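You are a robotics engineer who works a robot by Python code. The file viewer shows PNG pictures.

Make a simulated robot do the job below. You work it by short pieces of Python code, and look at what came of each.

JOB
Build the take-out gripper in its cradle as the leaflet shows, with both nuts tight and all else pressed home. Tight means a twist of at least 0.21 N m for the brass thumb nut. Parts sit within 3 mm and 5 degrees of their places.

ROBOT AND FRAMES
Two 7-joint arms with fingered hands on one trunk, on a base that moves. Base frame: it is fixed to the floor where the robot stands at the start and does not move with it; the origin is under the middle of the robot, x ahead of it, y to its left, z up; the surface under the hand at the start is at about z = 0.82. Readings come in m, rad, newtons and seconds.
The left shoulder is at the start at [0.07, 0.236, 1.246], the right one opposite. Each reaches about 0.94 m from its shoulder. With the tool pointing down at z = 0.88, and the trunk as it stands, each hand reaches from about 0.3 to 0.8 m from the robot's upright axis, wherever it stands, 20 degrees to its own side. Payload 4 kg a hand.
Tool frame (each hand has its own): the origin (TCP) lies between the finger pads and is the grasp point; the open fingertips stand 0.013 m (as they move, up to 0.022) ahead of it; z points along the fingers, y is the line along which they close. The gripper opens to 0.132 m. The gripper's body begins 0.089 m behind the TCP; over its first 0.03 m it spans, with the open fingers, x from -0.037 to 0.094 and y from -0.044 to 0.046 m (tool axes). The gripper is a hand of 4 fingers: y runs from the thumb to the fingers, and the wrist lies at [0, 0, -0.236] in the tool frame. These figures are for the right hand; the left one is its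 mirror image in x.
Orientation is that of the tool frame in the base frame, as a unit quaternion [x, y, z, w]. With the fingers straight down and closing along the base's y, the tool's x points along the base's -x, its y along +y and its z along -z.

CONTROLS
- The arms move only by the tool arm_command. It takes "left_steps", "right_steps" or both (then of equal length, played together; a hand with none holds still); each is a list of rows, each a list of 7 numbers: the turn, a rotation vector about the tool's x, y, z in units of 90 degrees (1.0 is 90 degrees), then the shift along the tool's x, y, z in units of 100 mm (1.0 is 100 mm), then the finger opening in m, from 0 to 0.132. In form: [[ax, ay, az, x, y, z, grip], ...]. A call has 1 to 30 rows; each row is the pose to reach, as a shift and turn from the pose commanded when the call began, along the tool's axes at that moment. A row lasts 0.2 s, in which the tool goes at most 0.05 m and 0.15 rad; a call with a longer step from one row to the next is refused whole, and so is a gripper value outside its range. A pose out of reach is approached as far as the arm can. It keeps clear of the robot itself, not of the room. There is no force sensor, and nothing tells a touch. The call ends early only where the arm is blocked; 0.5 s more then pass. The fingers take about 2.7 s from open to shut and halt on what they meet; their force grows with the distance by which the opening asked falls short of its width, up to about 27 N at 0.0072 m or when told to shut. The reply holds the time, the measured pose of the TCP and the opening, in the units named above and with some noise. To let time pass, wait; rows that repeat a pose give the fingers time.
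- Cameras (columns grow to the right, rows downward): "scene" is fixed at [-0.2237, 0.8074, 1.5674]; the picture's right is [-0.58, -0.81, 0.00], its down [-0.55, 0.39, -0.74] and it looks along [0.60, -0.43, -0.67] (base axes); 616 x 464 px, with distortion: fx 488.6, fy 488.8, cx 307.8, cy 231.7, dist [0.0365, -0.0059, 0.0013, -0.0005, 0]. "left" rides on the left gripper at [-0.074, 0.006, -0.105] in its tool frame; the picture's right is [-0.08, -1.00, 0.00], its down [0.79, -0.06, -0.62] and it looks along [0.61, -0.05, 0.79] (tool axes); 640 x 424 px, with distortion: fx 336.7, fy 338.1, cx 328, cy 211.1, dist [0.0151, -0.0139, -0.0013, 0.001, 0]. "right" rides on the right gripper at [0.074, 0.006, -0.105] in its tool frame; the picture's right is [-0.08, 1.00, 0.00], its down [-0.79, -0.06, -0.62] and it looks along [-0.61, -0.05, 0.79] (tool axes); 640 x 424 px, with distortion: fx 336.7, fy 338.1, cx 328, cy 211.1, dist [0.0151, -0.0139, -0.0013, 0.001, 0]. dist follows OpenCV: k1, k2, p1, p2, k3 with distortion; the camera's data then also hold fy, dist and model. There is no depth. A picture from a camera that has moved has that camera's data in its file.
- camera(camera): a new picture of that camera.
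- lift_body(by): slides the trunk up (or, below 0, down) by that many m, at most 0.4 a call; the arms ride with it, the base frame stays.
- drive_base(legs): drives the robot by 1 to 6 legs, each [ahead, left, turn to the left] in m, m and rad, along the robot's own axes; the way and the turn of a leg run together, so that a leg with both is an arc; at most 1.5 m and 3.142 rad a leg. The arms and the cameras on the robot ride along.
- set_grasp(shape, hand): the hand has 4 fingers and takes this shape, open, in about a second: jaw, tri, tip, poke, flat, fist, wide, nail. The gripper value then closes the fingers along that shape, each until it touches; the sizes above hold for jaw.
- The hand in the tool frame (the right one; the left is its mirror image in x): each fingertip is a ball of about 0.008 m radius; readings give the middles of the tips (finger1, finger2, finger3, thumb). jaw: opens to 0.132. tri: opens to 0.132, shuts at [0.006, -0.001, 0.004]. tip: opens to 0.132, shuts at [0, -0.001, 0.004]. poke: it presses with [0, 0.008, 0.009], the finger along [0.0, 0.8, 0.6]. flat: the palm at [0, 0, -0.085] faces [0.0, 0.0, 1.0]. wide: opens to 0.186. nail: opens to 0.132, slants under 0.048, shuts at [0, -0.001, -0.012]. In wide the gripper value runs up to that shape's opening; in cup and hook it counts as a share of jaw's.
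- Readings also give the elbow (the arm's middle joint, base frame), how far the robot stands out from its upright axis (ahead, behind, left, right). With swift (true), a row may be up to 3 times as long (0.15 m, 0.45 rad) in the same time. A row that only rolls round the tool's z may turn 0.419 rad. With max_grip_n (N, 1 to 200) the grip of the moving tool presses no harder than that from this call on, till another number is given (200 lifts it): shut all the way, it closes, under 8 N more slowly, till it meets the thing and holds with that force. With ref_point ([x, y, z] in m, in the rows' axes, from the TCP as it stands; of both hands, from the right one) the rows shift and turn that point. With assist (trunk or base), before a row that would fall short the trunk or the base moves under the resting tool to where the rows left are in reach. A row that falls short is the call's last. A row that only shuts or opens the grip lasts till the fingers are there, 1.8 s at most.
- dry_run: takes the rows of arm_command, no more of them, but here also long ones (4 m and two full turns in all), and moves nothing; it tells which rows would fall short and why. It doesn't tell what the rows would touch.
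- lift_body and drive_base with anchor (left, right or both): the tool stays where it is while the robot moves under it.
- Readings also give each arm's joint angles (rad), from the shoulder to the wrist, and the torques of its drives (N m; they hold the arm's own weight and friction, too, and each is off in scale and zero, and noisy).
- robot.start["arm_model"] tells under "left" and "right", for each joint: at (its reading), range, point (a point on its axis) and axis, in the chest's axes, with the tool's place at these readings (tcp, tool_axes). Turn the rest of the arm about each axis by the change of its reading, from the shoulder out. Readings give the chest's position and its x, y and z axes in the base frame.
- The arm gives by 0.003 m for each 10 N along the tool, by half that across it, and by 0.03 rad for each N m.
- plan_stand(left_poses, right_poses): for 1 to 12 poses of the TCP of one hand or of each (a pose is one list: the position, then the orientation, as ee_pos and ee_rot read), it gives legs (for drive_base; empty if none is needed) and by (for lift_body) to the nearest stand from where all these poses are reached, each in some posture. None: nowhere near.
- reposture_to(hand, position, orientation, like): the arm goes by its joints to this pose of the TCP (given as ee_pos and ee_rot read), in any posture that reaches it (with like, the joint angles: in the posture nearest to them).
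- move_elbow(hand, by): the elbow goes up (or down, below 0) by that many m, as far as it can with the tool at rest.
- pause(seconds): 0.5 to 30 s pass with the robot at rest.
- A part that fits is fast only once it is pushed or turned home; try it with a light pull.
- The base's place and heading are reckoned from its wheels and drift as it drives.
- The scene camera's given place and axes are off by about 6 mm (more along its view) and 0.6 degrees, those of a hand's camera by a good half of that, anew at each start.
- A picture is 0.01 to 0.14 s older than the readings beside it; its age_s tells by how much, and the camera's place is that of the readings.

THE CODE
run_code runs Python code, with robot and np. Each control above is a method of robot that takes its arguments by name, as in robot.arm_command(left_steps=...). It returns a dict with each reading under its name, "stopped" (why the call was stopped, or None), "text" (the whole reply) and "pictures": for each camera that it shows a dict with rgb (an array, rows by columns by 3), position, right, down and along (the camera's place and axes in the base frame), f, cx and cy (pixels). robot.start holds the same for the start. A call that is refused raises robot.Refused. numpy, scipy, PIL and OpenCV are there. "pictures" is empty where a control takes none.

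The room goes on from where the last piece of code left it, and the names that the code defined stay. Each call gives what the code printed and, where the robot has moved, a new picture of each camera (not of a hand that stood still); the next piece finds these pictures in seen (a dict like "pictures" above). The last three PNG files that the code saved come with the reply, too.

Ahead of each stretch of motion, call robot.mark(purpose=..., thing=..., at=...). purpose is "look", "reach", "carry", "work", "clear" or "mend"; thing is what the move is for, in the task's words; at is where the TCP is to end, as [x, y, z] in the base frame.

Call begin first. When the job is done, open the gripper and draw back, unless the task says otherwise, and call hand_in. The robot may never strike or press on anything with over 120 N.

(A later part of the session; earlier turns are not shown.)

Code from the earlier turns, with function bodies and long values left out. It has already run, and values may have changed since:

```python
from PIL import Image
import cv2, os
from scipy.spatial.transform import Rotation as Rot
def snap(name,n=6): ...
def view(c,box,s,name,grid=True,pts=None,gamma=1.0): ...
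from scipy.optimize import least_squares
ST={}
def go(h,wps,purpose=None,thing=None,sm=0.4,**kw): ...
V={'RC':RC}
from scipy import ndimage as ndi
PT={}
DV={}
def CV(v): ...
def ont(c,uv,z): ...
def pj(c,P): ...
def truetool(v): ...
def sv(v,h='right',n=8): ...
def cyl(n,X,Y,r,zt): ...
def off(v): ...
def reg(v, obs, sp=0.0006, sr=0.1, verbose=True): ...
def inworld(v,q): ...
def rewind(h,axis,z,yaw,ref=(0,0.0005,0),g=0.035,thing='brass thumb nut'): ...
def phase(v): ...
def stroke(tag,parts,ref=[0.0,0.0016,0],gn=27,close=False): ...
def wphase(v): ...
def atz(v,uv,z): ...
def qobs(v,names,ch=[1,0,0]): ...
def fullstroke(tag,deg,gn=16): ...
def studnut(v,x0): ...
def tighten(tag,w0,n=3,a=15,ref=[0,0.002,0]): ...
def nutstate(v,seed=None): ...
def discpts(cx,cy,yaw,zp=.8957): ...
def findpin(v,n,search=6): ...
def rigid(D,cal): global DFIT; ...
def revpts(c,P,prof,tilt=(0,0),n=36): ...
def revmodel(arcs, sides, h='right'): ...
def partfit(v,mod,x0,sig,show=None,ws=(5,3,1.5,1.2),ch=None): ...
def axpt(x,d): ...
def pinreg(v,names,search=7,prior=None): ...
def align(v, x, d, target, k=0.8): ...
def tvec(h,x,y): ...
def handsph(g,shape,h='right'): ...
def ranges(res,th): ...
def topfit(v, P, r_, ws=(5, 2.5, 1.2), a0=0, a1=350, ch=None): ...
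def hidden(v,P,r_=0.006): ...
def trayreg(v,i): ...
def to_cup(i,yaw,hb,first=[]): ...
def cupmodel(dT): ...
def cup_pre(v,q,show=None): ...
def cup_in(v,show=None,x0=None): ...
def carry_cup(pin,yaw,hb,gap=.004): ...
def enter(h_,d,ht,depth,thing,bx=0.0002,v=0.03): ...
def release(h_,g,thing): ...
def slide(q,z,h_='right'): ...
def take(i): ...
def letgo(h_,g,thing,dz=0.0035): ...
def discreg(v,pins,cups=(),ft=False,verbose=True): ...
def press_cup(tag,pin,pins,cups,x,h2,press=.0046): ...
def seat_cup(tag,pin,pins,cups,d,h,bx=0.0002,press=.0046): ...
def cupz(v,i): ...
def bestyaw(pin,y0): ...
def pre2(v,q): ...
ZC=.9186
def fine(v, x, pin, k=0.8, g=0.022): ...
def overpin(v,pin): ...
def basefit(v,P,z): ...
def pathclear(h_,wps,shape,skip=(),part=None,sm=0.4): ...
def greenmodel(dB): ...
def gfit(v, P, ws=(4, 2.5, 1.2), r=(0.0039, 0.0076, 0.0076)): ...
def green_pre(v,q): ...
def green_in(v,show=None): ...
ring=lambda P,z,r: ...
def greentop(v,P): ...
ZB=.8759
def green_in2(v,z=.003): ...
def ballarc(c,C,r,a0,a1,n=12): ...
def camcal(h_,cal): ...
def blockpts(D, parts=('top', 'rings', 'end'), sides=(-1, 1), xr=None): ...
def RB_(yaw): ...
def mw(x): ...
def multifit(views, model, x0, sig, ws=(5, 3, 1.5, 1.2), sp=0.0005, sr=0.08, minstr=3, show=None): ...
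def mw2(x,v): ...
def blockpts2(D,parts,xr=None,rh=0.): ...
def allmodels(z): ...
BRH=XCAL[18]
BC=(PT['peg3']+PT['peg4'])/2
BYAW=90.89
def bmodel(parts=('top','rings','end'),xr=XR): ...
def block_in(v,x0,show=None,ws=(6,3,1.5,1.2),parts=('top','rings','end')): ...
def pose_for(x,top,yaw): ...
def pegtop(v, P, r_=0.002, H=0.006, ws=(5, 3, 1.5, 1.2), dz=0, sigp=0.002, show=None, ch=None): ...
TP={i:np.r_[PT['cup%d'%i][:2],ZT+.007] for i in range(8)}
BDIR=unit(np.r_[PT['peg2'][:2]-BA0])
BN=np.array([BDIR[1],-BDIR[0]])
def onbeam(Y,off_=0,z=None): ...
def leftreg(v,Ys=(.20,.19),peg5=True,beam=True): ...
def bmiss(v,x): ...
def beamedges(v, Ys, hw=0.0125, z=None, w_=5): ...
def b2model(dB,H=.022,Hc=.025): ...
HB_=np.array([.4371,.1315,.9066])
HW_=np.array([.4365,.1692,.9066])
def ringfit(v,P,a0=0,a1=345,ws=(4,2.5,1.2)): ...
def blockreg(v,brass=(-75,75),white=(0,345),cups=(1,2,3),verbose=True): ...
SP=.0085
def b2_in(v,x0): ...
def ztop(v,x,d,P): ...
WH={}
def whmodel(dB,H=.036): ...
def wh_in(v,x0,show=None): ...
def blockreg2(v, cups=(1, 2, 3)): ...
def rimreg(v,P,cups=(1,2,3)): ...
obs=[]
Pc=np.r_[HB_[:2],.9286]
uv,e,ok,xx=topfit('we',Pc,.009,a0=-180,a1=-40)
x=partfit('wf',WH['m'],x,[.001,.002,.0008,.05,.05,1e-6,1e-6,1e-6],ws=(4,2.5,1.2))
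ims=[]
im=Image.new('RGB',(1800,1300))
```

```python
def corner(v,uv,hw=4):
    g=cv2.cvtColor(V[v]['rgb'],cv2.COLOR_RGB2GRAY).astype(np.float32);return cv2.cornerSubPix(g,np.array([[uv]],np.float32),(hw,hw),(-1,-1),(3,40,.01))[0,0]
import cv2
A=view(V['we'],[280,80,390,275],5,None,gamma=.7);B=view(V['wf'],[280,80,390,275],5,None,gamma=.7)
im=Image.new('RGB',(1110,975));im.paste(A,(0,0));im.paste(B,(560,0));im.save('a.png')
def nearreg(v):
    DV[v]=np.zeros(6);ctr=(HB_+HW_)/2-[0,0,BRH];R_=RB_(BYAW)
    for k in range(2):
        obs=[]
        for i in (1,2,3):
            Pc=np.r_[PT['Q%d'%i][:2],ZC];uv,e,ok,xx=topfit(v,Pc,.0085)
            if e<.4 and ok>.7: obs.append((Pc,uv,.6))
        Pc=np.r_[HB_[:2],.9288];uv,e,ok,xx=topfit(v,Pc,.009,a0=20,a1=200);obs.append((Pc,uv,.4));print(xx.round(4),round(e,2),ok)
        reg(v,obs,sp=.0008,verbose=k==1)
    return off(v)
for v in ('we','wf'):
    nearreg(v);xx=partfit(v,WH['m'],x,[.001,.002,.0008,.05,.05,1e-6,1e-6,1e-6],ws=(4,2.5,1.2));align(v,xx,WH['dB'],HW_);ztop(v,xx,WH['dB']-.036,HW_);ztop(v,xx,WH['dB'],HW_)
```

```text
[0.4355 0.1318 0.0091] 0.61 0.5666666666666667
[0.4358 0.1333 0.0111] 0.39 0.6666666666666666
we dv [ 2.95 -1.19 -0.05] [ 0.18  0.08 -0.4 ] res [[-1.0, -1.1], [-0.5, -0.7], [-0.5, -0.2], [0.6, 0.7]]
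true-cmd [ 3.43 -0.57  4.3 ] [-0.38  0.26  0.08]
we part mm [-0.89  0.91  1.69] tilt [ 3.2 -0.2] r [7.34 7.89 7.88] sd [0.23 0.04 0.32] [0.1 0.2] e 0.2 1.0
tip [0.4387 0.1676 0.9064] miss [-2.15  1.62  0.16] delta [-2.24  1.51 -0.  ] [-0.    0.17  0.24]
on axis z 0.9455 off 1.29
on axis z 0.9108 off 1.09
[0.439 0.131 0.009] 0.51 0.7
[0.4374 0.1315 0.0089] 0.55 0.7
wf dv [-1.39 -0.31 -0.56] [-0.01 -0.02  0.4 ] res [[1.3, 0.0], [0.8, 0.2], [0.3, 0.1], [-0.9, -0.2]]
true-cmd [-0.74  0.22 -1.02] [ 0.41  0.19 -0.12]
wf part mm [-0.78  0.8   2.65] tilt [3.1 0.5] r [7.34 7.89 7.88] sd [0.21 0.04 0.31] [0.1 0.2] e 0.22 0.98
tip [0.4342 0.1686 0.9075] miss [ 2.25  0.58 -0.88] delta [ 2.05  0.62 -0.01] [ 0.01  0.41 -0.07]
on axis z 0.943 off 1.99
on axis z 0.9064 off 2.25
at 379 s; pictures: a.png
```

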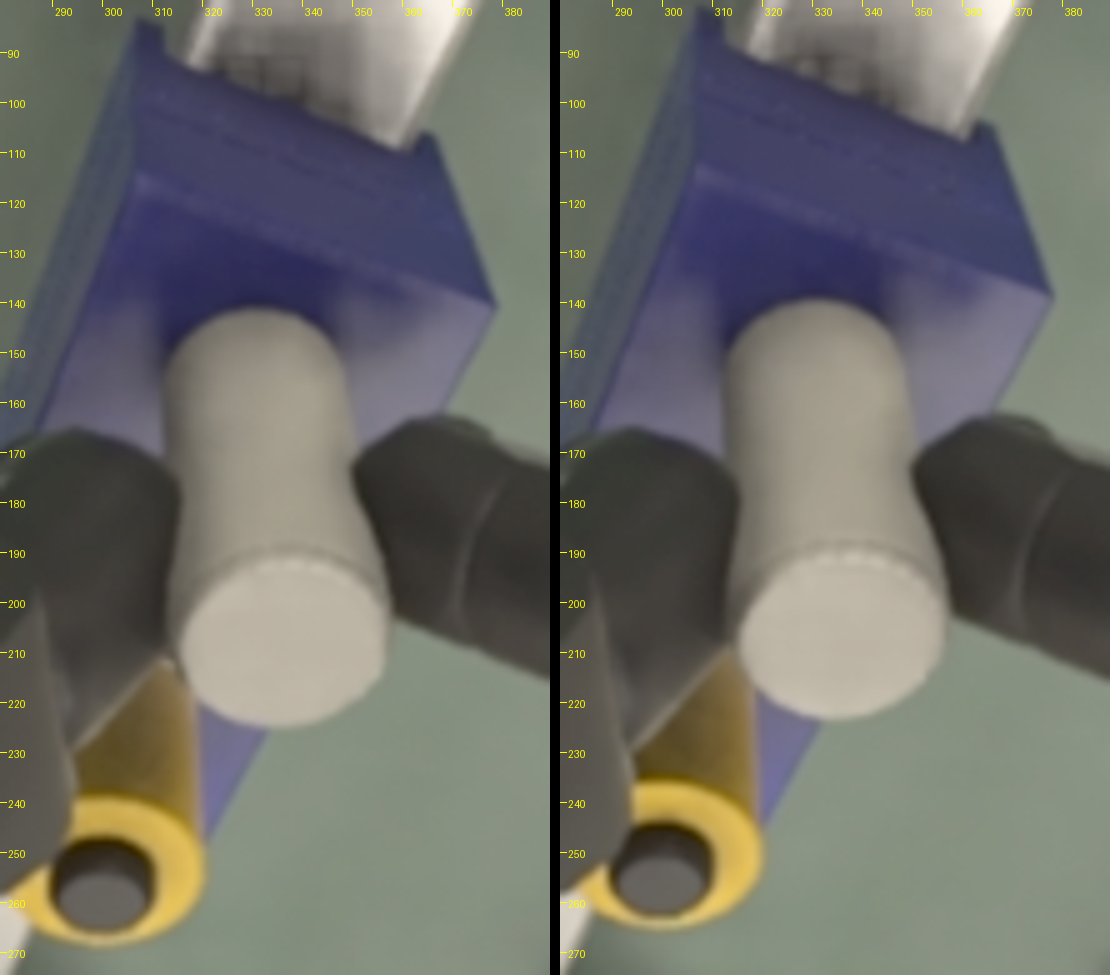

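```python
def shift(v1,v2,box_):
    g1=V[v1]['rgb'].astype(float);g2=V[v2]['rgb'].astype(float);X_,Y_=np.meshgrid(np.arange(box_[0],box_[2]),np.arange(box_[1],box_[3]));a=g1[Y_,X_]
    sp=[ndi.spline_filter(g2[:,:,k]) for k in range(3)]
    def f(s): b=np.stack([ndi.map_coordinates(sp[k],[Y_+s[1],X_+s[0]],prefilter=False) for k in range(3)],-1);return (b*s[2]+s[3]-a).ravel()
    return least_squares(f,[0,-2,1,0]).x[:2]
patches={'corner':([370,132,386,150],np.r_[HW_[:2]+BDIR*.0145+BN*.0162,.9059]),'legL':([301,78,316,92],np.r_[HW_[:2]+BDIR*.0145-BN*.0145,.868]),'legR':([358,102,372,114],np.r_[HW_[:2]+BDIR*.0145+BN*.0145,.868]),'b2':([298,248,324,272],np.r_[HB_[:2],.9288]),'cups':([246,375,285,424],np.r_[PT['Q2'][:2],ZC]),'green':([240,325,265,352],np.r_[PT['peg6'][:2],.912]),'nut':([305,378,340,408],PT['studF']),'traypeg':([508,176,524,192],TP[6])}
DV['we']=np.array([0,0,0,0,0,0.]);c1=CV('we');obs=[]
for n_,(b_,P) in patches.items():
    s_=shift('we','wf',b_);obs.append((P,pj(c1,P)+s_,.15));print(n_,s_.round(2),pj(c1,P).round())
reg('wf',obs,sp=.002,sr=.2);print((truetool('wf')[0]-truetool('we')[0])*1e3)
for n_,b_,P in (('base',[316,134,346,150],HW_+np.r_[-.004,.007,0]),('top',[324,214,356,230],HW_+[.003,-.006,.036])):
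    s_=shift('we','wf',b_);ex=pj(CV('wf'),P)-pj(c1,P);per=pj(c1,P+[0,0,.001])-pj(c1,P);print(n_,s_.round(2),'if fixed',ex.round(2),'rise mm',round((s_-ex)[1]/per[1],2))
```

```text
corner [-0.65 -2.21] [379. 142.]
legL [-0.03 -2.29] [311.  85.]
legR [-0.49 -2.54] [364. 107.]
b2 [-0.4  -3.26] [301. 254.]
cups [ 0.15 -3.65] [277. 401.]
green [ 0.37 -4.08] [248. 339.]
nut [ 0.16 -2.98] [320. 396.]
traypeg [-1.67 -2.16] [479. 231.]
wf dv [ 0.1   1.07 -0.79] [-0.15 -0.2   0.01] res [[-0.1, -0.3], [-0.1, 0.2], [0.0, 0.4], [0.2, -0.2], [-0.1, 0.0], [-0.1, 0.6], [-0.3, -0.4], [0.9, -0.1]]
[ 0.2085 -0.1214  1.7444]
base [-0.07 -1.77] if fixed [-0.36 -2.6 ] rise mm 0.74
top [-0.66 -1.72] if fixed [-0.59 -3.55] rise mm 1.01
at 379 s; pictures: none, as the robot has not moved
```

```python
def rise(v1,v2,fixed,moving):
    c1=CV(v1);obs=[];keep=DV.get(v2)
    for P,hw in fixed:
        uv=pj(c1,P);u,w_=np.round(uv).astype(int);b_=[max(u-hw,2),max(w_-hw,6),min(u+hw,637),min(w_+hw,417)];s_=shift(v1,v2,b_);obs.append((P,uv+s_,.15))
    reg(v2,obs,sp=.002,sr=.2);print('camera moved',((truetool(v2)[0]-truetool(v1)[0])*1e3).round(2))
    for n_,b_,z in moving:
        P=ont(c1,np.array([(b_[0]+b_[2])/2,(b_[1]+b_[3])/2]),z);s_=shift(v1,v2,b_);ex=pj(CV(v2),P)-pj(c1,P);per=pj(c1,P+[0,0,.001])-pj(c1,P);print(' ',n_,s_.round(2),'if fixed',ex.round(2),'rise mm',round((s_-ex)[1]/per[1],2))
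    if keep is not None: DV[v2]=keep
cupP=lambda i:np.r_[PT['Q%d'%i][:2],ZC]
print('b2 press13 -> pull');rise('b2e','b2f',[(HW_,24),(cupP(1),13),(cupP(2),12),(PT['studF'],16),(PT['studN'],22)],[('base',[316,141,346,156],.9066),('top',[316,204,346,224],.9288)])
print('b2 press13 -> press24');rise('b2e','b2g',[(HW_,24),(cupP(1),13),(cupP(2),12),(PT['studF'],16),(PT['studN'],22)],[('base',[316,141,346,156],.9066),('top',[316,204,346,224],.9288)])
print('green');rise('g1f','g1g',[(PT['peg5'],14),(cupP(0),20),(cupP(1),20),(cupP(4),14),(cupP(5),14)],[('base',[316,134,346,148],.876),('top',[322,214,350,230],.916)])
print('cup');rise('c7e','c7f',[(PT['Q0'],13),(PT['Q1'],12),(PT['Q3'],12),(PT['Q4'],13),(PT['FT'],28)],[('top',[312,206,350,230],.9186)])
```

```text
b2 press13 -> pull
b2f dv [ 1.03 -0.53 -0.8 ] [-0.05  0.04 -0.1 ] res [[0.0, -0.0], [0.1, 0.1], [-0.2, 0.0], [-0.1, -0.1], [0.1, 0.0]]
camera moved [-0.06 -0.11  1.24]
  base [-0.19 -1.22] if fixed [ 0.36 -1.54] rise mm 0.27
  top [-0.1  -1.54] if fixed [ 0.2  -2.13] rise mm 0.35
b2 press13 -> press24
b2g dv [0.34 0.44 0.04] [-0.03 -0.01 -0.03] res [[0.0, -0.0], [-0.0, -0.0], [-0.1, -0.0], [0.0, 0.0], [0.0, 0.0]]
camera moved [0.14 0.23 0.02]
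  base [-1.04  0.61] if fixed [-0.67  0.13] rise mm 0.4
  top [-1.2   1.03] if fixed [-0.7  0.1] rise mm 0.55
green
g1g dv [-0.    0.83 -0.83] [ 0.11 -0.08  0.02] res [[0.0, -0.0], [-0.0, -0.0], [-0.0, 0.0], [-0.1, 0.0], [0.1, -0.0]]
camera moved [0.09 0.07 1.6 ]
  base [-0.08 -1.44] if fixed [-0.24 -1.64] rise mm 0.19
  top [-0.61 -2.5 ] if fixed [-0.71 -2.81] rise mm 0.16
cup
c7f dv [-0.02  0.45  0.81] [0.1  0.05 0.02] res [[-0.0, 0.0], [0.1, -0.0], [0.0, -0.0], [-0.0, 0.0], [-0.0, -0.0]]
camera moved [-0.02 -0.17  1.17]
  top [-0.15 -1.53] if fixed [ 0.35 -1.76] rise mm 0.13
at 379 s; pictures: none, as the robot has not moved
```

```python
go('right',[dict(z=.9262,v=.025)],'mend','white silencer')
sv('wg');x=partfit('wg',WH['m'],x,[.001,.002,.0008,.05,.05,1e-6,1e-6,1e-6],ws=(4,2.5,1.2))
FX=[(np.r_[HW_[:2]+BDIR*.0145+BN*.0162,.9059],8),(np.r_[HW_[:2]+BDIR*.0145-BN*.0145,.868],7),(np.r_[HW_[:2]+BDIR*.0145+BN*.0145,.868],6),(np.r_[HB_[:2],.9288]+[.004,0,0],11),(cupP(2),14),(np.r_[PT['peg6'][:2],.912],12),(PT['studF'],15)]
MV=[('base',[316,134,346,150],.9066),('top',[324,214,356,230],.9425)]
rise('we','wf',FX,MV);rise('we','wg',FX,MV)
```

```text
t 380.0 cmd [  0.434    0.1686   0.9262 -62.       2.2824   1.2508   0.006 ] | err rd [1.3 0.9 6.9] [-0.03  0.27 -0.06] cam [0.8 0.8 6.5] [-0.04  0.54 -0.08] w 0.0137 
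    q [ 1.91  0.35 -1.96  2.07 -1.17  0.1   2.79] tau [12.72 -1.35  4.02  0.64  0.76 -0.31  0.13]
wg part mm [-0.92  0.97  0.77] tilt [ 3.3 -0.3] r [7.34 7.89 7.88] sd [0.21 0.04 0.31] [0.1 0.2] e 0.14 1.0
wf dv [ 0.34  1.05 -1.05] [-0.28 -0.04 -0.06] res [[-0.1, -0.4], [0.0, 0.1], [0.3, 0.3], [-0.1, -0.1], [0.1, 0.0], [-0.1, 0.7], [-0.1, -0.4]]
camera moved [ 0.45 -0.15  1.49]
  base [-0.07 -1.77] if fixed [-0.54 -2.68] rise mm 0.82
  top [-0.66 -1.72] if fixed [-1.09 -3.41] rise mm 0.94
wg dv [-0.43  0.64  0.49] [ 0.06 -0.01  0.1 ] res [[0.0, 0.2], [-0.1, -0.1], [-0.0, 0.0], [0.0, -0.1], [-0.0, -0.0], [-0.0, -0.1], [0.1, 0.1]]
camera moved [-0.14  0.23 -0.42]
  base [-0.01  1.2 ] if fixed [-0.18  1.05] rise mm 0.13
  top [0.23 1.76] if fixed [0.05 1.3 ] rise mm 0.26
at 380 s; pictures: scene, right
```

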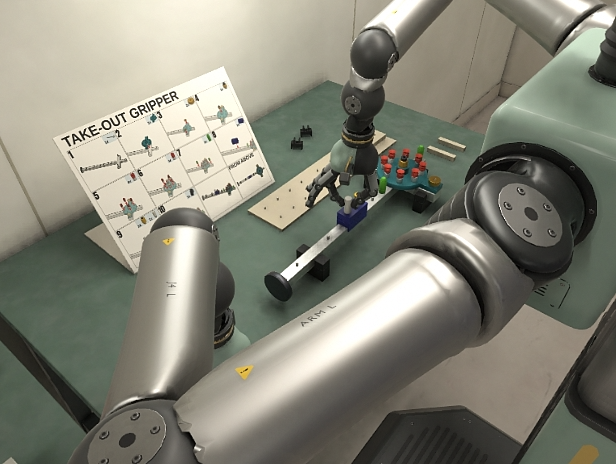

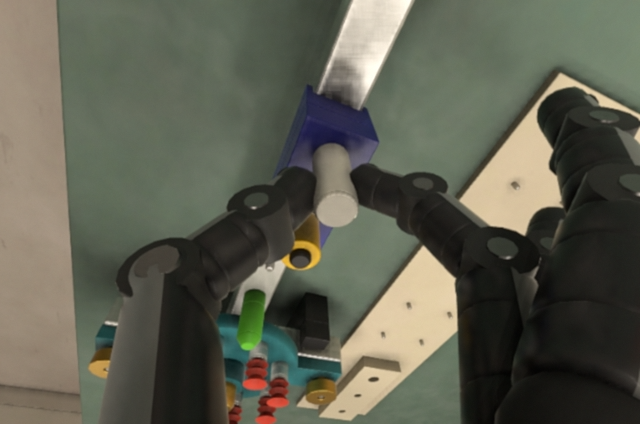

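```python
go('right',[dict(z=.9368,v=.03)],'mend','white silencer')
sv('wh');x=partfit('wh',WH['m'],x,[.001,.002,.0008,.05,.05,1e-6,1e-6,1e-6],ws=(4,2.5,1.2))
rise('we','wh',FX,MV)
```

```text
t 381.1 cmd [  0.434    0.1686   0.9368 -62.       2.2824   1.2508   0.006 ] | err rd [ 1.2 -0.6 -0.4] [ 0.08  0.2  -0.15] cam [ 0.8 -0.6 -1. ] [ 0.01  0.22 -0.04] w 0.0132 
    q [ 1.93  0.35 -1.97  2.08 -1.16  0.12  2.79] tau [19.88 -0.25  9.19 -0.86  0.03 -0.32  0.17]
wh part mm [-0.72  0.69  2.12] tilt [3.  0.8] r [7.34 7.89 7.88] sd [0.23 0.05 0.33] [0.2 0.2] e 0.19 1.0
wh dv [ 0.14  1.69 -1.31] [-0.52 -0.09 -0.11] res [[-0.2, -0.8], [0.0, 0.1], [0.5, 0.2], [-0.0, -0.1], [0.2, 0.1], [-0.2, 1.0], [-0.1, -0.6]]
camera moved [ 0.78 -0.18  0.97]
  base [-0.24 -1.6 ] if fixed [-0.94 -2.81] rise mm 1.09
  top [-0.81 -0.96] if fixed [-1.62 -2.94] rise mm 1.1
at 381 s; pictures: scene, right
```

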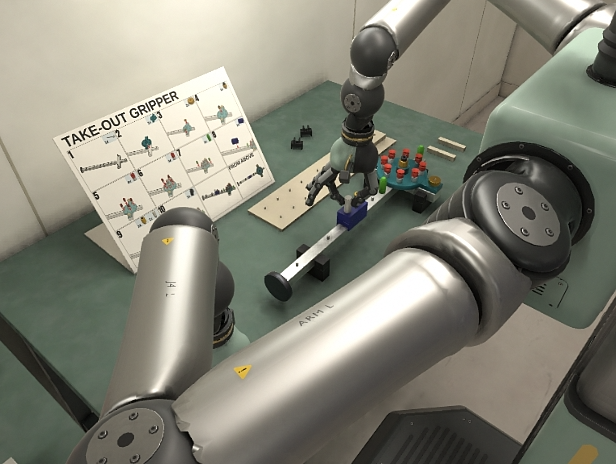

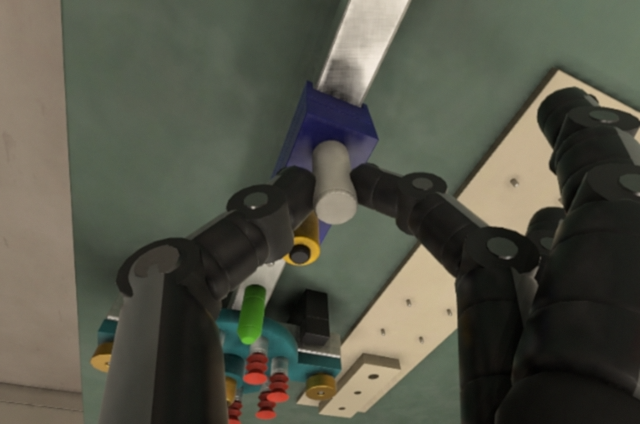

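```python
c1=CV('we')
FT_=[(ont(c1,np.array(uv,float),z),hw) for uv,z,hw in (((516,184),.832,8),((560,72),.8275,9),((408,305),.832,7),((384,335),.832,7),((420,341),.832,7),((374,379),.841,9),((393,357),.841,8),((322,296),.83,8),((360,402),.841,7))]
MV2=[('sil base',[316,134,346,150],.9066),('sil top',[324,214,356,230],.9425),('blk corner',[370,132,386,150],.9059),('legL',[301,78,316,92],.868),('legR',[358,102,372,114],.868),('b2',[298,248,324,272],.9288),('peg5',[262,260,277,273],.886),('green',[240,325,265,352],.912),('cups',[246,375,285,417],.9186),('nutF',[305,378,340,408],.903),('nutN',[88,350,112,378],.903)]
for v in ('wf','wg','wh'): print(v);rise('we',v,FT_,MV2)
view(V['we'],[0,0,640,424],2,'a.png',pts=[pj(c1,P) for P,_ in FT_])
```

```text
wf
wf dv [0.14 0.96 0.38] [0.07 0.02 0.02] res [[0.1, 0.1], [-0.1, -0.0], [-0.0, 0.0], [0.0, 0.0], [0.0, -0.0], [0.0, 0.0], [-0.2, -0.3], [-0.0, 0.0], [0.0, 0.1]]
camera moved [ 0.25 -0.24  2.91]
  sil base [-0.07 -1.77] if fixed [-0.4  -3.79] rise mm 1.83
  sil top [-0.66 -1.72] if fixed [-0.75 -5.8 ] rise mm 2.27
  blk corner [-0.65 -2.21] if fixed [-1.07 -3.7 ] rise mm 1.37
  legL [-0.03 -2.29] if fixed [ 0.05 -2.47] rise mm 0.26
  legR [-0.49 -2.54] if fixed [-0.64 -2.57] rise mm 0.03
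  b2 [-0.4  -3.26] if fixed [-0.2  -5.06] rise mm 1.11
  peg5 [ 0.69 -2.49] if fixed [ 0.31 -3.55] rise mm 0.91
  green [ 0.37 -4.08] if fixed [ 0.37 -4.14] rise mm 0.05
  cups [ 0.15 -3.65] if fixed [ 0.16 -3.85] rise mm 0.14
  nutF [ 0.16 -2.98] if fixed [-0.21 -3.21] rise mm 0.19
  nutN [ 1.29 -3.9 ] if fixed [ 1.56 -4.02] rise mm 0.09
wg
wg dv [-0.37  0.73  0.43] [ 0.05 -0.01  0.06] res [[0.0, 0.0], [-0.0, 0.0], [-0.0, -0.0], [-0.1, -0.1], [0.1, -0.0], [0.0, 0.0], [0.1, 0.1], [-0.0, 0.0], [-0.1, -0.0]]
camera moved [-0.08  0.32 -0.48]
  sil base [-0.01  1.2 ] if fixed [-0.44  1.2 ] rise mm 0.0
  sil top [0.23 1.76] if fixed [-0.22  1.49] rise mm 0.15
  blk corner [-0.2   0.83] if fixed [-0.4   1.13] rise mm -0.28
  legL [-0.31  1.  ] if fixed [-0.61  1.01] rise mm -0.01
  legR [-0.33  0.82] if fixed [-0.54  0.93] rise mm -0.14
  b2 [-0.14  1.21] if fixed [-0.3  1.3] rise mm -0.06
  peg5 [-0.43  0.78] if fixed [-0.45  1.05] rise mm -0.23
  green [-0.26  1.11] if fixed [-0.37  1.18] rise mm -0.05
  cups [-0.26  0.95] if fixed [-0.28  1.1 ] rise mm -0.11
  nutF [-0.35  0.69] if fixed [-0.24  0.84] rise mm -0.12
  nutN [-0.99  1.46] if fixed [-0.78  1.52] rise mm -0.04
wh
wh dv [-0.26  1.4   0.77] [ 0.06 -0.01  0.01] res [[0.1, 0.0], [-0.0, -0.0], [-0.0, 0.0], [-0.0, 0.0], [0.1, -0.0], [0.1, -0.0], [-0.1, -0.3], [-0.0, -0.0], [-0.0, 0.1]]
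camera moved [ 0.37 -0.47  3.05]
  sil base [-0.24 -1.6 ] if fixed [-0.35 -4.52] rise mm 2.65
  sil top [-0.81 -0.96] if fixed [-0.62 -6.59] rise mm 3.14
  blk corner [-0.73 -1.98] if fixed [-1.   -4.42] rise mm 2.24
  legL [-0.3 -2.9] if fixed [ 0.03 -3.15] rise mm 0.36
  legR [-0.77 -2.99] if fixed [-0.65 -3.21] rise mm 0.29
  b2 [-0.92 -3.03] if fixed [-0.14 -5.7 ] rise mm 1.64
  peg5 [ 0.73 -1.45] if fixed [ 0.26 -4.02] rise mm 2.2
  green [ 0.19 -4.75] if fixed [ 0.34 -4.58] rise mm -0.12
  cups [-0.04 -4.26] if fixed [ 0.13 -4.25] rise mm -0.01
  nutF [ 0.06 -3.48] if fixed [-0.26 -3.61] rise mm 0.11
  nutN [ 0.76 -4.48] if fixed [ 1.41 -4.32] rise mm -0.12
at 381 s; pictures: a.png
```

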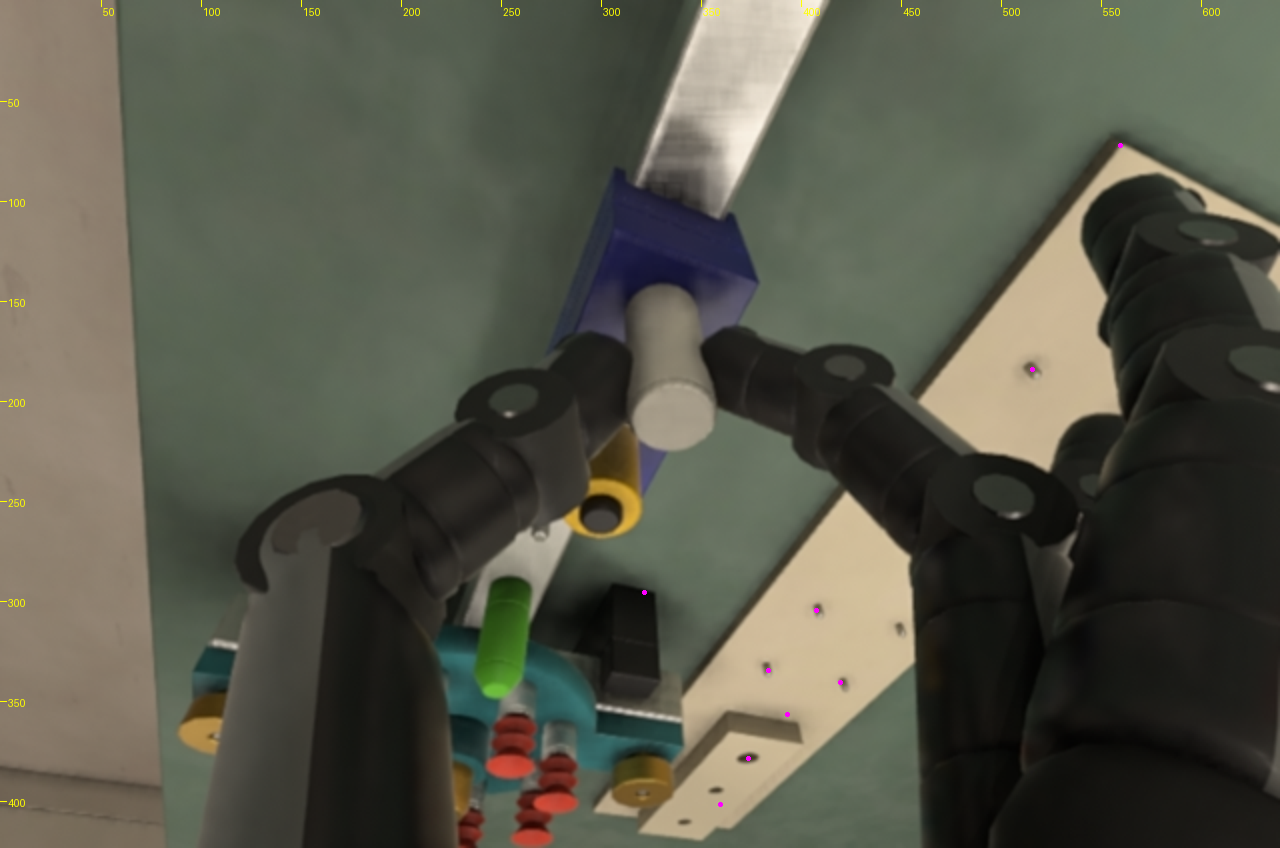

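```python
def blockmove(v1,v2,fixed,pts,patch_only=False):
    # camera motion from table-fixed patches, then planar motion (rise, shift, pitch) of the block from its patches
    c1=CV(v1);obs=[];keep=DV.get(v2)
    def sh(P,hw): uv=pj(c1,P);u,w_=np.round(uv).astype(int);return uv+shift(v1,v2,[max(u-hw,2),max(w_-hw,6),min(u+hw,637),min(w_+hw,417)])
    reg(v2,[(P,sh(P,hw),.15) for P,hw in fixed],sp=.0012,sr=.1,verbose=False);c2=CV(v2);cm=(truetool(v2)[0]-truetool(v1)[0])*1e3
    uv=np.array([sh(P,hw) for P,hw in pts]);Ps=np.array([P for P,_ in pts]);O=np.r_[BC[:2],ZB]
    mv=lambda z:O+Rot.from_rotvec([z[2],z[4],0]).apply(Ps-O)+[z[3],z[1],z[0]]
    r=least_squares(lambda z:np.r_[((pj(c2,mv(z))-uv)/.15).ravel(),z/[.003,.0004,.03,.0003,.01]],np.zeros(5));z=r.x
    print(v1,'->',v2,'cam',cm.round(2),'| block rise %.2f dY %.2f pitch %.2f dX %.2f roll %.2f'%(z[0]*1e3,z[1]*1e3,np.degrees(z[2]),z[3]*1e3,np.degrees(z[4])),'| peg3 %.2f peg4 %.2f'%((z[0]+z[2]*.02)*1e3,(z[0]-z[2]*.02)*1e3),'res',np.abs(r.fun[:-5]*.15).max().round(2))
    if keep is not None: DV[v2]=keep
BP=[FX[0],FX[1],FX[2],FX[3]]
FT2=FT_[:6]+[(cupP(2),14),(np.r_[PT['peg6'][:2],.912],12),(PT['studF'],15)]
for v in ('wf','wg','wh'): blockmove('we',v,FT2,BP)
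c1=CV('b2e')
FTb=[(ont(c1,np.array(uv,float),z),hw) for uv,z,hw in (((545,176),.832,8),((617,52),.8275,9),((408,300),.832,7),((375,330),.832,7),((413,343),.832,7),((358,378),.841,9))]+[(cupP(1),13),(cupP(2),12),(PT['studF'],16),(PT['studN'],22)]
BPb=[(HW_,24),(np.r_[HW_[:2]+BDIR*.0145+BN*.0162,.9059],8),(np.r_[HW_[:2]+BDIR*.0145-BN*.0145,.868],6)]
for v in ('b2f','b2g'): blockmove('b2e',v,FTb,BPb)
```

```text
we -> wf cam [ 0.17 -0.34  2.82] | block rise 0.99 dY 0.26 pitch 0.71 dX -0.30 roll 0.26 | peg3 1.24 peg4 0.75 res 0.14
we -> wg cam [-0.07  0.33 -0.41] | block rise 0.11 dY 0.08 pitch -0.14 dX 0.08 roll -0.09 | peg3 0.06 peg4 0.16 res 0.09
we -> wh cam [ 0.41 -0.55  3.08] | block rise 1.55 dY 0.29 pitch 1.12 dX -0.46 roll 0.44 | peg3 1.94 peg4 1.16 res 0.28
b2e -> b2f cam [-0.18 -0.22  1.53] | block rise -0.10 dY -0.13 pitch -0.00 dX -0.00 roll -0.04 | peg3 -0.10 peg4 -0.10 res 0.01
b2e -> b2g cam [0.11 0.16 0.04] | block rise 0.34 dY -0.05 pitch -0.10 dX -0.07 roll -0.14 | peg3 0.31 peg4 0.37 res 0.02
at 381 s; pictures: none, as the robot has not moved
```

```python
go('right',[dict(z=.9333,dY=.0004,v=.02)],'mend','blue block')
sv('wi');x=partfit('wi',WH['m'],x,[.001,.002,.0008,.05,.05,1e-6,1e-6,1e-6],ws=(4,2.5,1.2));blockmove('we','wi',FT2,BP)
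go('right',[dict(z=.9250,v=.02)],'mend','blue block')
sv('wj');x=partfit('wj',WH['m'],x,[.001,.002,.0008,.05,.05,1e-6,1e-6,1e-6],ws=(4,2.5,1.2));blockmove('we','wj',FT2,BP)
```

```text
t 381.9 cmd [  0.434    0.169    0.9333 -62.       2.2824   1.2508   0.006 ] | err rd [0.4 0.1 0.5] [ 0.08  0.2  -0.15] cam [1.4 0.3 0.4] [-0.04  0.24 -0.09] w 0.0133 
    q [ 1.92  0.34 -1.97  2.08 -1.16  0.11  2.79] tau [18.7  -0.92  8.15 -0.76  0.06 -0.36  0.21]
wi part mm [-0.93  0.69  2.1 ] tilt [3.1 0. ] r [7.34 7.89 7.88] sd [0.23 0.05 0.33] [0.2 0.2] e 0.27 1.0
we -> wi cam [0.07 0.04 0.9 ] | block rise 0.07 dY -0.12 pitch 0.05 dX -0.06 roll -0.25 | peg3 0.09 peg4 0.06 res 0.19
t 383.0 cmd [  0.434    0.169    0.925  -62.       2.2824   1.2508   0.006 ] | err rd [2.  1.1 8. ] [-0.03  0.36 -0.13] cam [1.  1.6 6.9] [-0.07  0.41 -0.09] w 0.0139 
    q [ 1.92  0.34 -1.97  2.07 -1.16  0.11  2.79] tau [12.31 -2.58  4.52 -0.68  0.93 -0.87  0.18]
wj part mm [-0.84  0.91  0.48] tilt [ 3.3 -0.3] r [7.34 7.89 7.88] sd [0.21 0.04 0.3 ] [0.1 0.2] e 0.19 1.0
we -> wj cam [ 0.02  0.28 -0.57] | block rise 0.06 dY -0.04 pitch -0.01 dX 0.10 roll -0.23 | peg3 0.06 peg4 0.07 res 0.19
at 383 s; pictures: scene, right
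```

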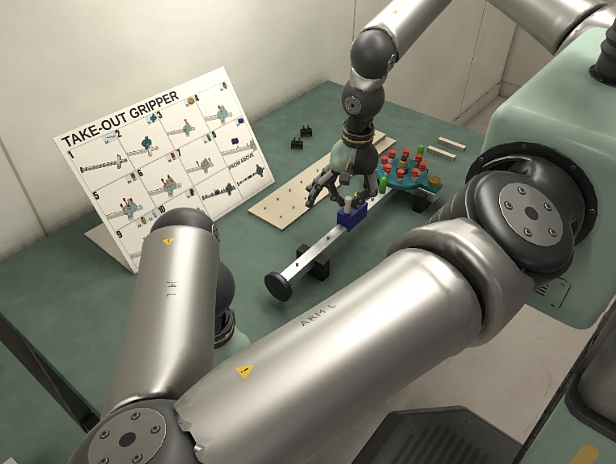

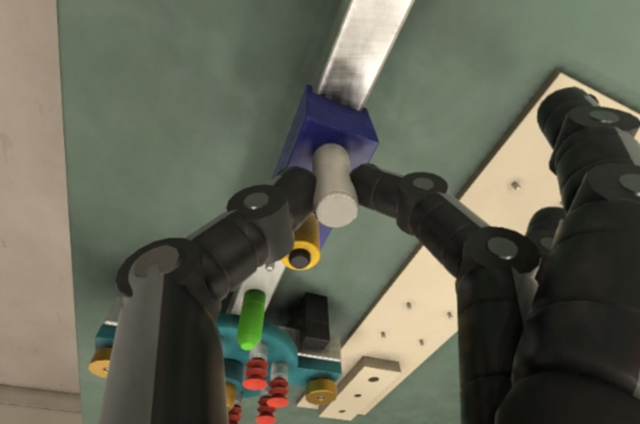

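```python
go('right',[dict(z=.9357,v=.02)],'mend','blue block')
sv('wk');x=partfit('wk',WH['m'],x,[.001,.002,.0008,.05,.05,1e-6,1e-6,1e-6],ws=(4,2.5,1.2));blockmove('we','wk',FT2,BP)
def taus(h_,n=12):
    t=[];p=[]
    for i in range(n):
        r=robot.dry_run(**{h_+'_steps':[[0,0,0,0,0,0,float(ST[h_][6])]]})
        if h_+'_joint torques' in r: t.append(r[h_+'_joint torques']);p.append(r[h_+'_ee_pos'])
    return (np.mean(t,0).round(2),np.mean(p,0)[2]-ST[h_][2]) if t else r.keys()
print(taus('right'))
```

```text
t 384.1 cmd [  0.434    0.169    0.9357 -62.       2.2824   1.2508   0.006 ] | err rd [ 1.6  1.2 -0.7] [ 0.08  0.11 -0.08] cam [ 1.4  1.7 -0.1] [ 0.09  0.25 -0.09] w 0.0134 
    q [ 1.92  0.35 -1.96  2.08 -1.16  0.11  2.79] tau [18.92  0.58  8.89 -0.49  0.04 -0.54  0.19]
wk part mm [-0.82  0.65  2.1 ] tilt [3.  0.2] r [7.34 7.89 7.88] sd [0.24 0.05 0.35] [0.2 0.2] e 0.2 1.0
we -> wk cam [0.08 0.04 1.4 ] | block rise 0.28 dY 0.21 pitch 0.39 dX -0.20 roll -0.13 | peg3 0.42 peg4 0.15 res 0.31
dict_keys(['stopped', 'text', 'every row is in reach', 'right fingertips at the last pose, as now bent (base frame)', 'pictures'])
at 384 s; pictures: scene
```

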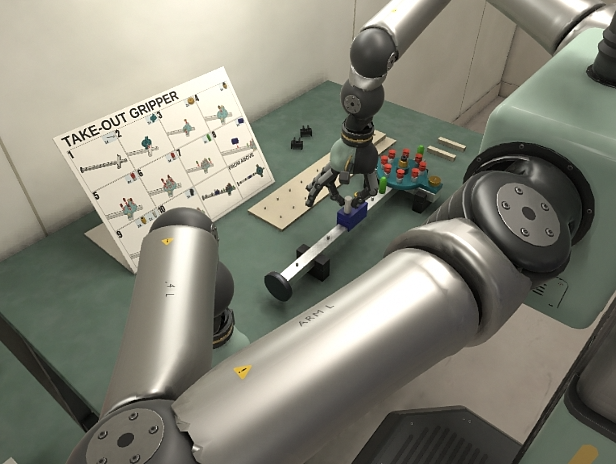

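```python
go('right',[dict(z=.9335,g=.002,v=.02,T=.3),dict(z=.9195,v=.02)],'mend','blue block',max_grip_n=27)
sv('wl');x=partfit('wl',WH['m'],x,[.001,.002,.002,.05,.05,1e-6,1e-6,1e-6],ws=(6,4,2.5,1.2));blockmove('we','wl',FT2,BP)
```

```text
t 385.8 cmd [  0.434    0.169    0.9195 -62.       2.2824   1.2508   0.002 ] | err rd [ 0.9  0.8 11.7] [-0.03  0.59 -0.03] cam [ 2.2  2.  11.3] [0.06 0.64 0.12] w 0.015 
    q [ 1.91  0.34 -1.97  2.07 -1.16  0.1   2.78] tau [ 8.93 -1.55  1.87 -0.75  0.9  -0.84  0.16]
wl part mm [-0.87  1.34 -0.72] tilt [ 3.7 -0.2] r [7.34 7.89 7.88] sd [0.23 0.04 0.32] [0.1 0.2] e 0.22 0.96
we -> wl cam [-0.13  0.58 -1.84] | block rise -0.11 dY 0.56 pitch 0.32 dX 0.27 roll -0.18 | peg3 -0.00 peg4 -0.23 res 0.35
at 386 s; pictures: scene, right
```

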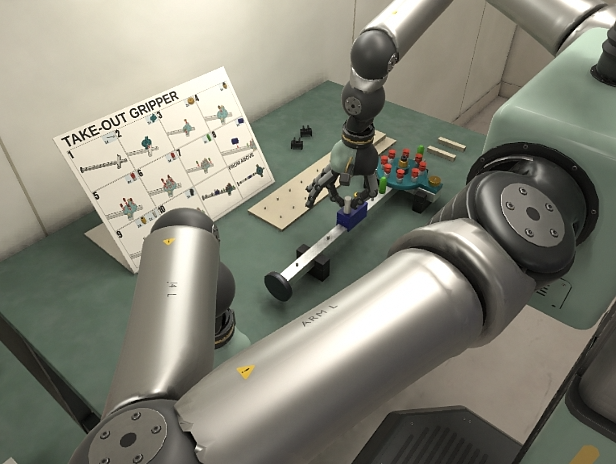

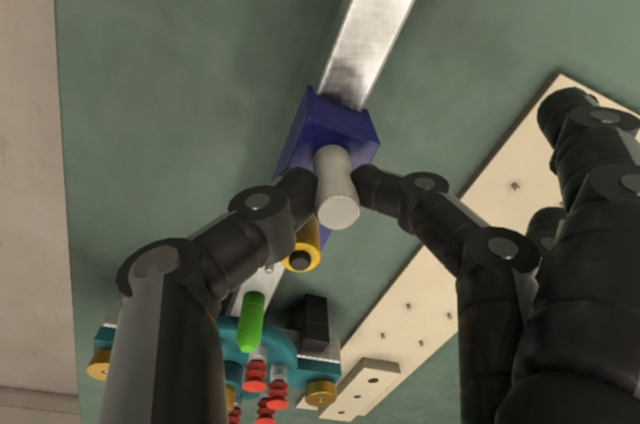

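```python
for v in ('wj','wl'): print(v);rise('we',v,FT_[:6]+FT_[7:8],MV2)
ims=[view(V[v],[285,75,390,160],8,None,gamma=.6) for v in ('we','wh','wj','wl')]
im=Image.new('RGB',(1700,1380))
for i,a_ in enumerate(ims): im.paste(a_,(850*(i%2),690*(i//2)))
im.save('a.png')
```

```text
wj
wj dv [-0.47 -0.39  0.72] [0.06 0.01 0.08] res [[0.1, 0.1], [-0.0, -0.0], [-0.0, -0.0], [-0.1, -0.1], [0.0, -0.0], [0.1, 0.0], [-0.0, 0.0]]
camera moved [ 0.    0.21 -0.63]
  sil base [-0.18  1.34] if fixed [-0.35  1.05] rise mm 0.26
  sil top [0.02 2.11] if fixed [-0.18  1.46] rise mm 0.36
  blk corner [-0.29  1.26] if fixed [-0.24  1.  ] rise mm 0.23
  legL [-0.31  1.01] if fixed [-0.52  0.79] rise mm 0.33
  legR [-0.43  1.06] if fixed [-0.38  0.77] rise mm 0.39
  b2 [-0.75  1.44] if fixed [-0.29  1.31] rise mm 0.08
  peg5 [-0.43  0.74] if fixed [-0.45  1.01] rise mm -0.23
  green [-0.34  1.13] if fixed [-0.41  1.19] rise mm -0.04
  cups [-0.32  0.96] if fixed [-0.33  1.13] rise mm -0.12
  nutF [-0.35  0.69] if fixed [-0.24  0.89] rise mm -0.16
  nutN [-1.04  1.33] if fixed [-0.87  1.42] rise mm -0.07
wl
wl dv [-0.75 -0.25  1.17] [0.02 0.06 0.08] res [[0.1, 0.0], [-0.0, -0.0], [0.0, 0.0], [0.0, -0.1], [-0.0, -0.0], [-0.0, -0.0], [-0.0, 0.0]]
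camera moved [-0.21  0.38 -1.62]
  sil base [0.56 2.58] if fixed [-0.29  2.8 ] rise mm -0.19
  sil top [1.21 4.36] if fixed [0.26 3.81] rise mm 0.31
  blk corner [0.78 2.68] if fixed [-0.03  2.69] rise mm -0.01
  legL [0.25 1.64] if fixed [-0.8   2.16] rise mm -0.76
  legR [-0.    1.67] if fixed [-0.51  2.14] rise mm -0.63
  b2 [-0.37  3.27] if fixed [-0.25  3.45] rise mm -0.11
  peg5 [-1.07  2.66] if fixed [-0.89  2.74] rise mm -0.07
  green [-0.83  3.51] if fixed [-0.85  3.23] rise mm 0.19
  cups [-0.79  3.18] if fixed [-0.73  3.15] rise mm 0.02
  nutF [-0.82  2.37] if fixed [-0.53  2.54] rise mm -0.14
  nutN [-2.27  4.06] if fixed [-2.27  3.86] rise mm 0.15
at 386 s; pictures: a.png
```

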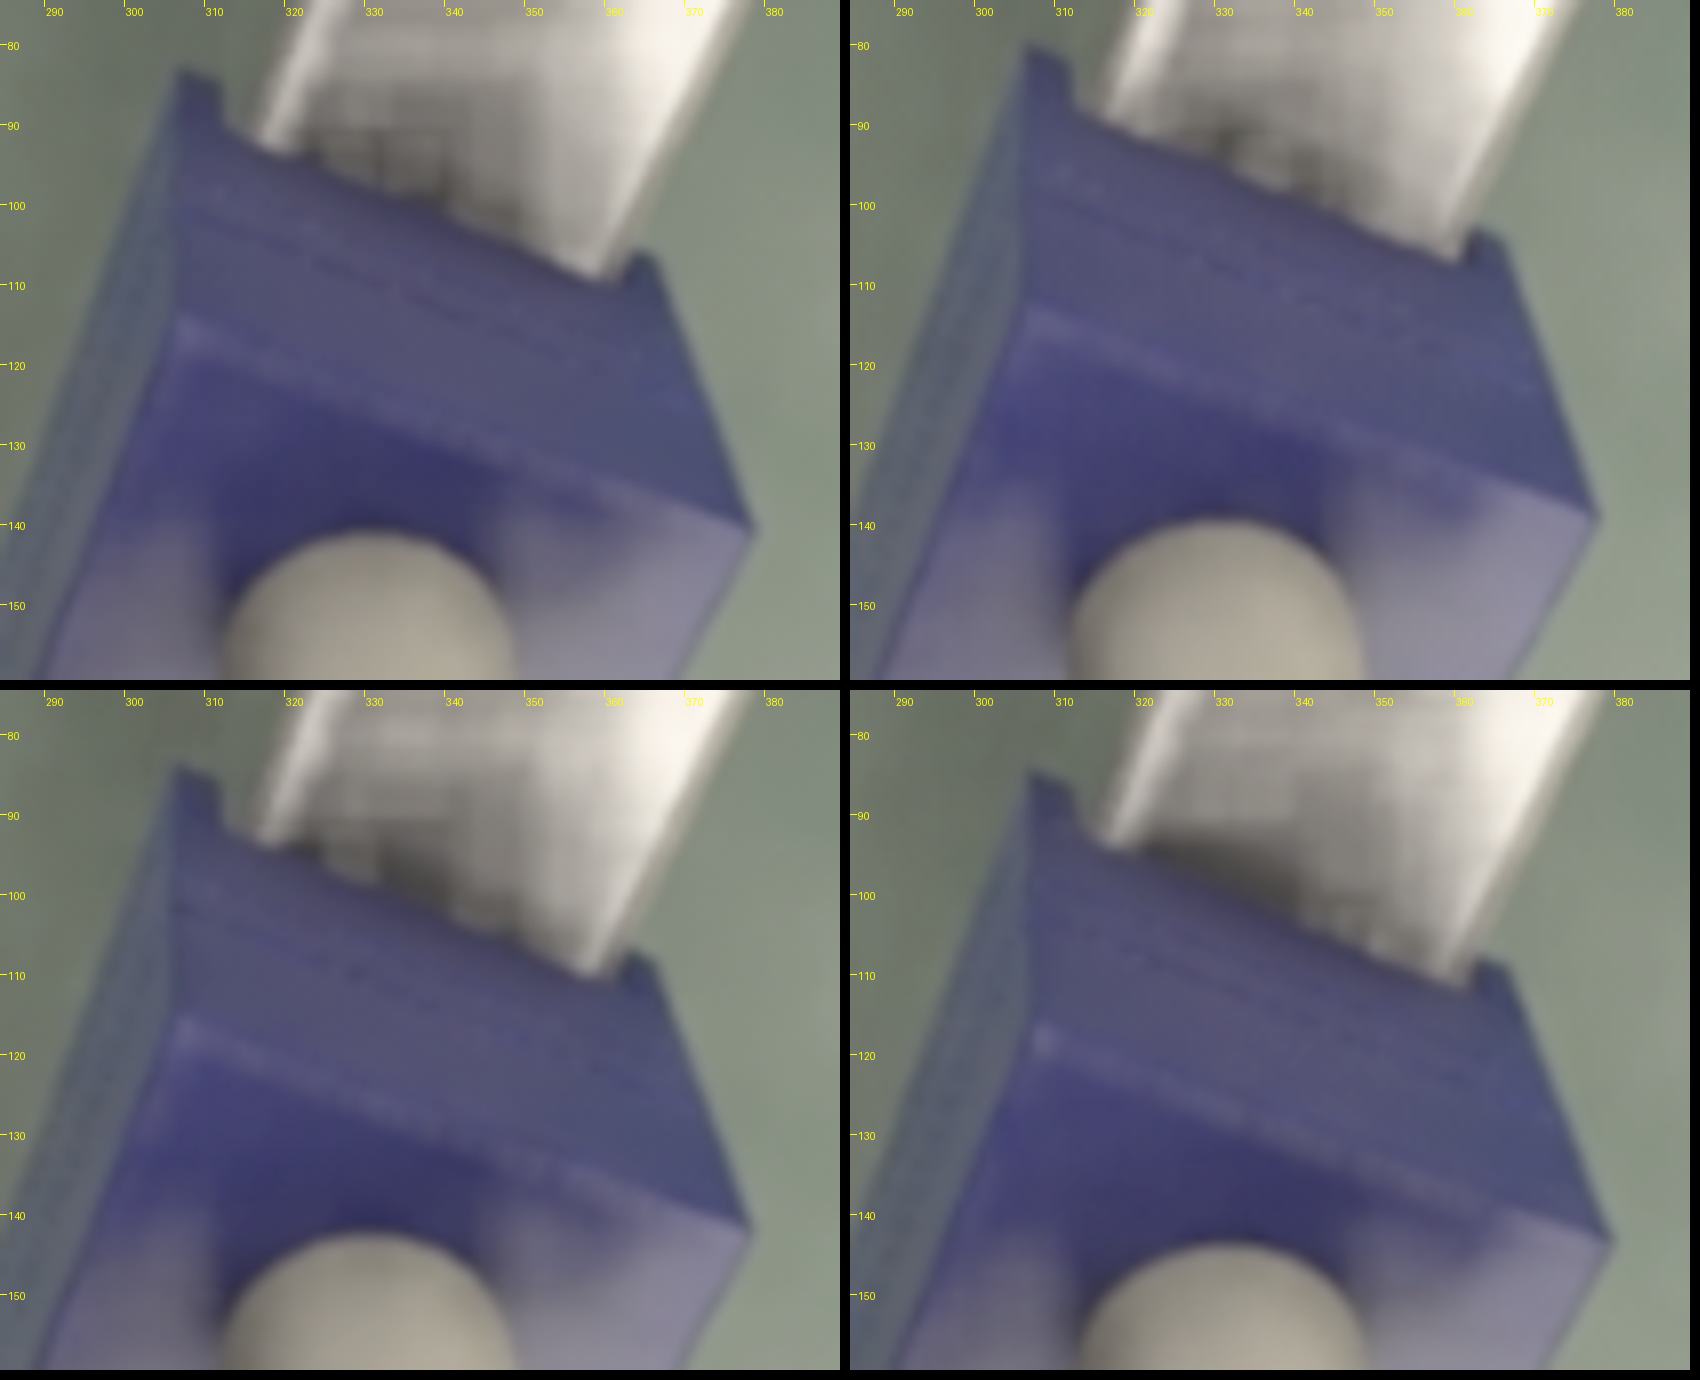

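```python
go('right',[dict(z=.9361,v=.025)],'mend','blue block')
sv('wm');x=partfit('wm',WH['m'],x,[.001,.002,.002,.05,.05,1e-6,1e-6,1e-6],ws=(6,4,2.5,1.2));blockmove('we','wm',FT2,BP);rise('we','wm',FT_[:6]+FT_[7:8],MV2)
```

```text
t 387.3 cmd [  0.434    0.169    0.9361 -62.       2.2824   1.2508   0.002 ] | err rd [ 1.9  1.6 -1. ] [-0.03  0.27 -0.06] cam [ 1.5  2.4 -0.6] [-0.1   0.24 -0.08] w 0.0138 
    q [ 1.92  0.35 -1.96  2.08 -1.17  0.11  2.79] tau [20.03  0.14  8.95 -0.76  0.12 -0.31  0.2 ]
wm part mm [-0.87  0.95  1.57] tilt [3.6 0.1] r [7.34 7.89 7.88] sd [0.22 0.04 0.32] [0.1 0.2] e 0.18 1.0
we -> wm cam [0.35 0.5  2.08] | block rise 1.55 dY 0.41 pitch 0.41 dX -0.14 roll 0.39 | peg3 1.70 peg4 1.41 res 0.49
wm dv [-0.02 -0.54  0.49] [-0.03  0.04  0.11] res [[0.0, 0.0], [-0.0, 0.0], [-0.1, -0.1], [-0.0, 0.1], [0.1, 0.0], [0.0, -0.0], [-0.0, 0.0]]
camera moved [0.48 0.66 1.99]
  sil base [-0.33 -0.06] if fixed [-2.03 -1.6 ] rise mm 1.4
  sil top [-0.05  0.16] if fixed [-2.6  -2.97] rise mm 1.74
  blk corner [-0.7  -0.13] if fixed [-2.54 -1.53] rise mm 1.29
  legL [-0.63 -0.56] if fixed [-1.42 -0.78] rise mm 0.32
  legR [-1.45 -0.57] if fixed [-1.9 -0.9] rise mm 0.45
  b2 [-1.12 -0.74] if fixed [-1.76 -2.75] rise mm 1.24
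  peg5 [-0.21 -0.72] if fixed [-0.89 -1.98] rise mm 1.08
  green [-0.64 -2.65] if fixed [-0.83 -2.5 ] rise mm -0.11
  cups [-0.77 -2.4 ] if fixed [-0.85 -2.43] rise mm 0.02
  nutF [-0.64 -1.87] if fixed [-1.05 -2.01] rise mm 0.11
  nutN [-0.16 -2.49] if fixed [ 0.29 -2.57] rise mm 0.06
at 387 s; pictures: scene, right
```

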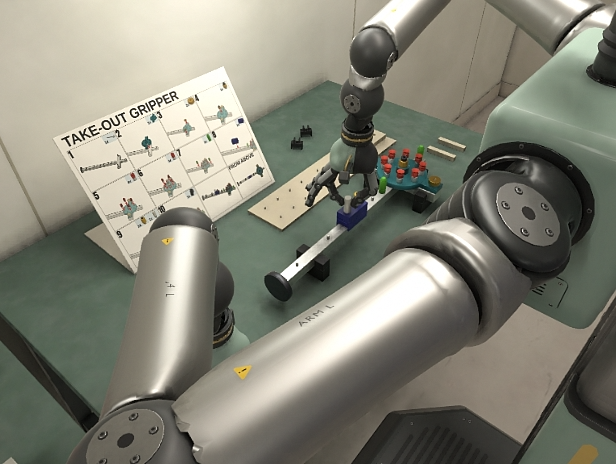

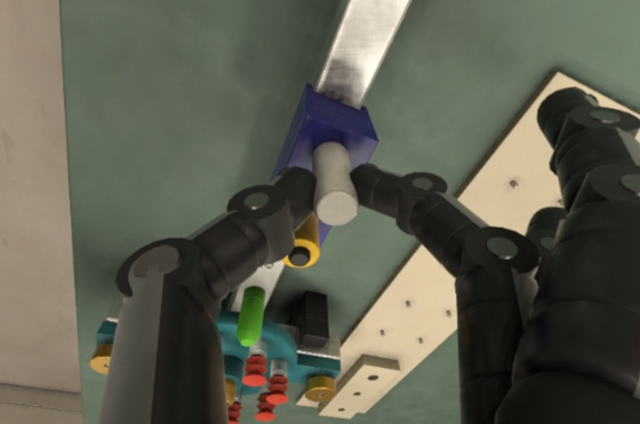

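```python
sv('Lc2','left');SCp=snap('scene',16)
for n_,b_ in (('flange',[280,358,350,400]),('cradle',[232,385,272,417]),('clip',[295,98,376,168]),('thumb',[398,160,450,220])): print(n_,shift('Lc1','Lc2',b_).round(2))
A=view(V['Lc1'],[220,340,370,424],6,None,gamma=.6);B=view(V['Lc2'],[220,340,370,424],6,None,gamma=.6)
im=Image.new('RGB',(900,1020));im.paste(A,(0,0));im.paste(B,(0,512));im.save('a.png')
```

```text
flange [-1.03  0.19]
cradle [-0.88  0.32]
clip [-1.82  1.18]
thumb [ 0.07 -0.01]
at 387 s; pictures: a.png
```

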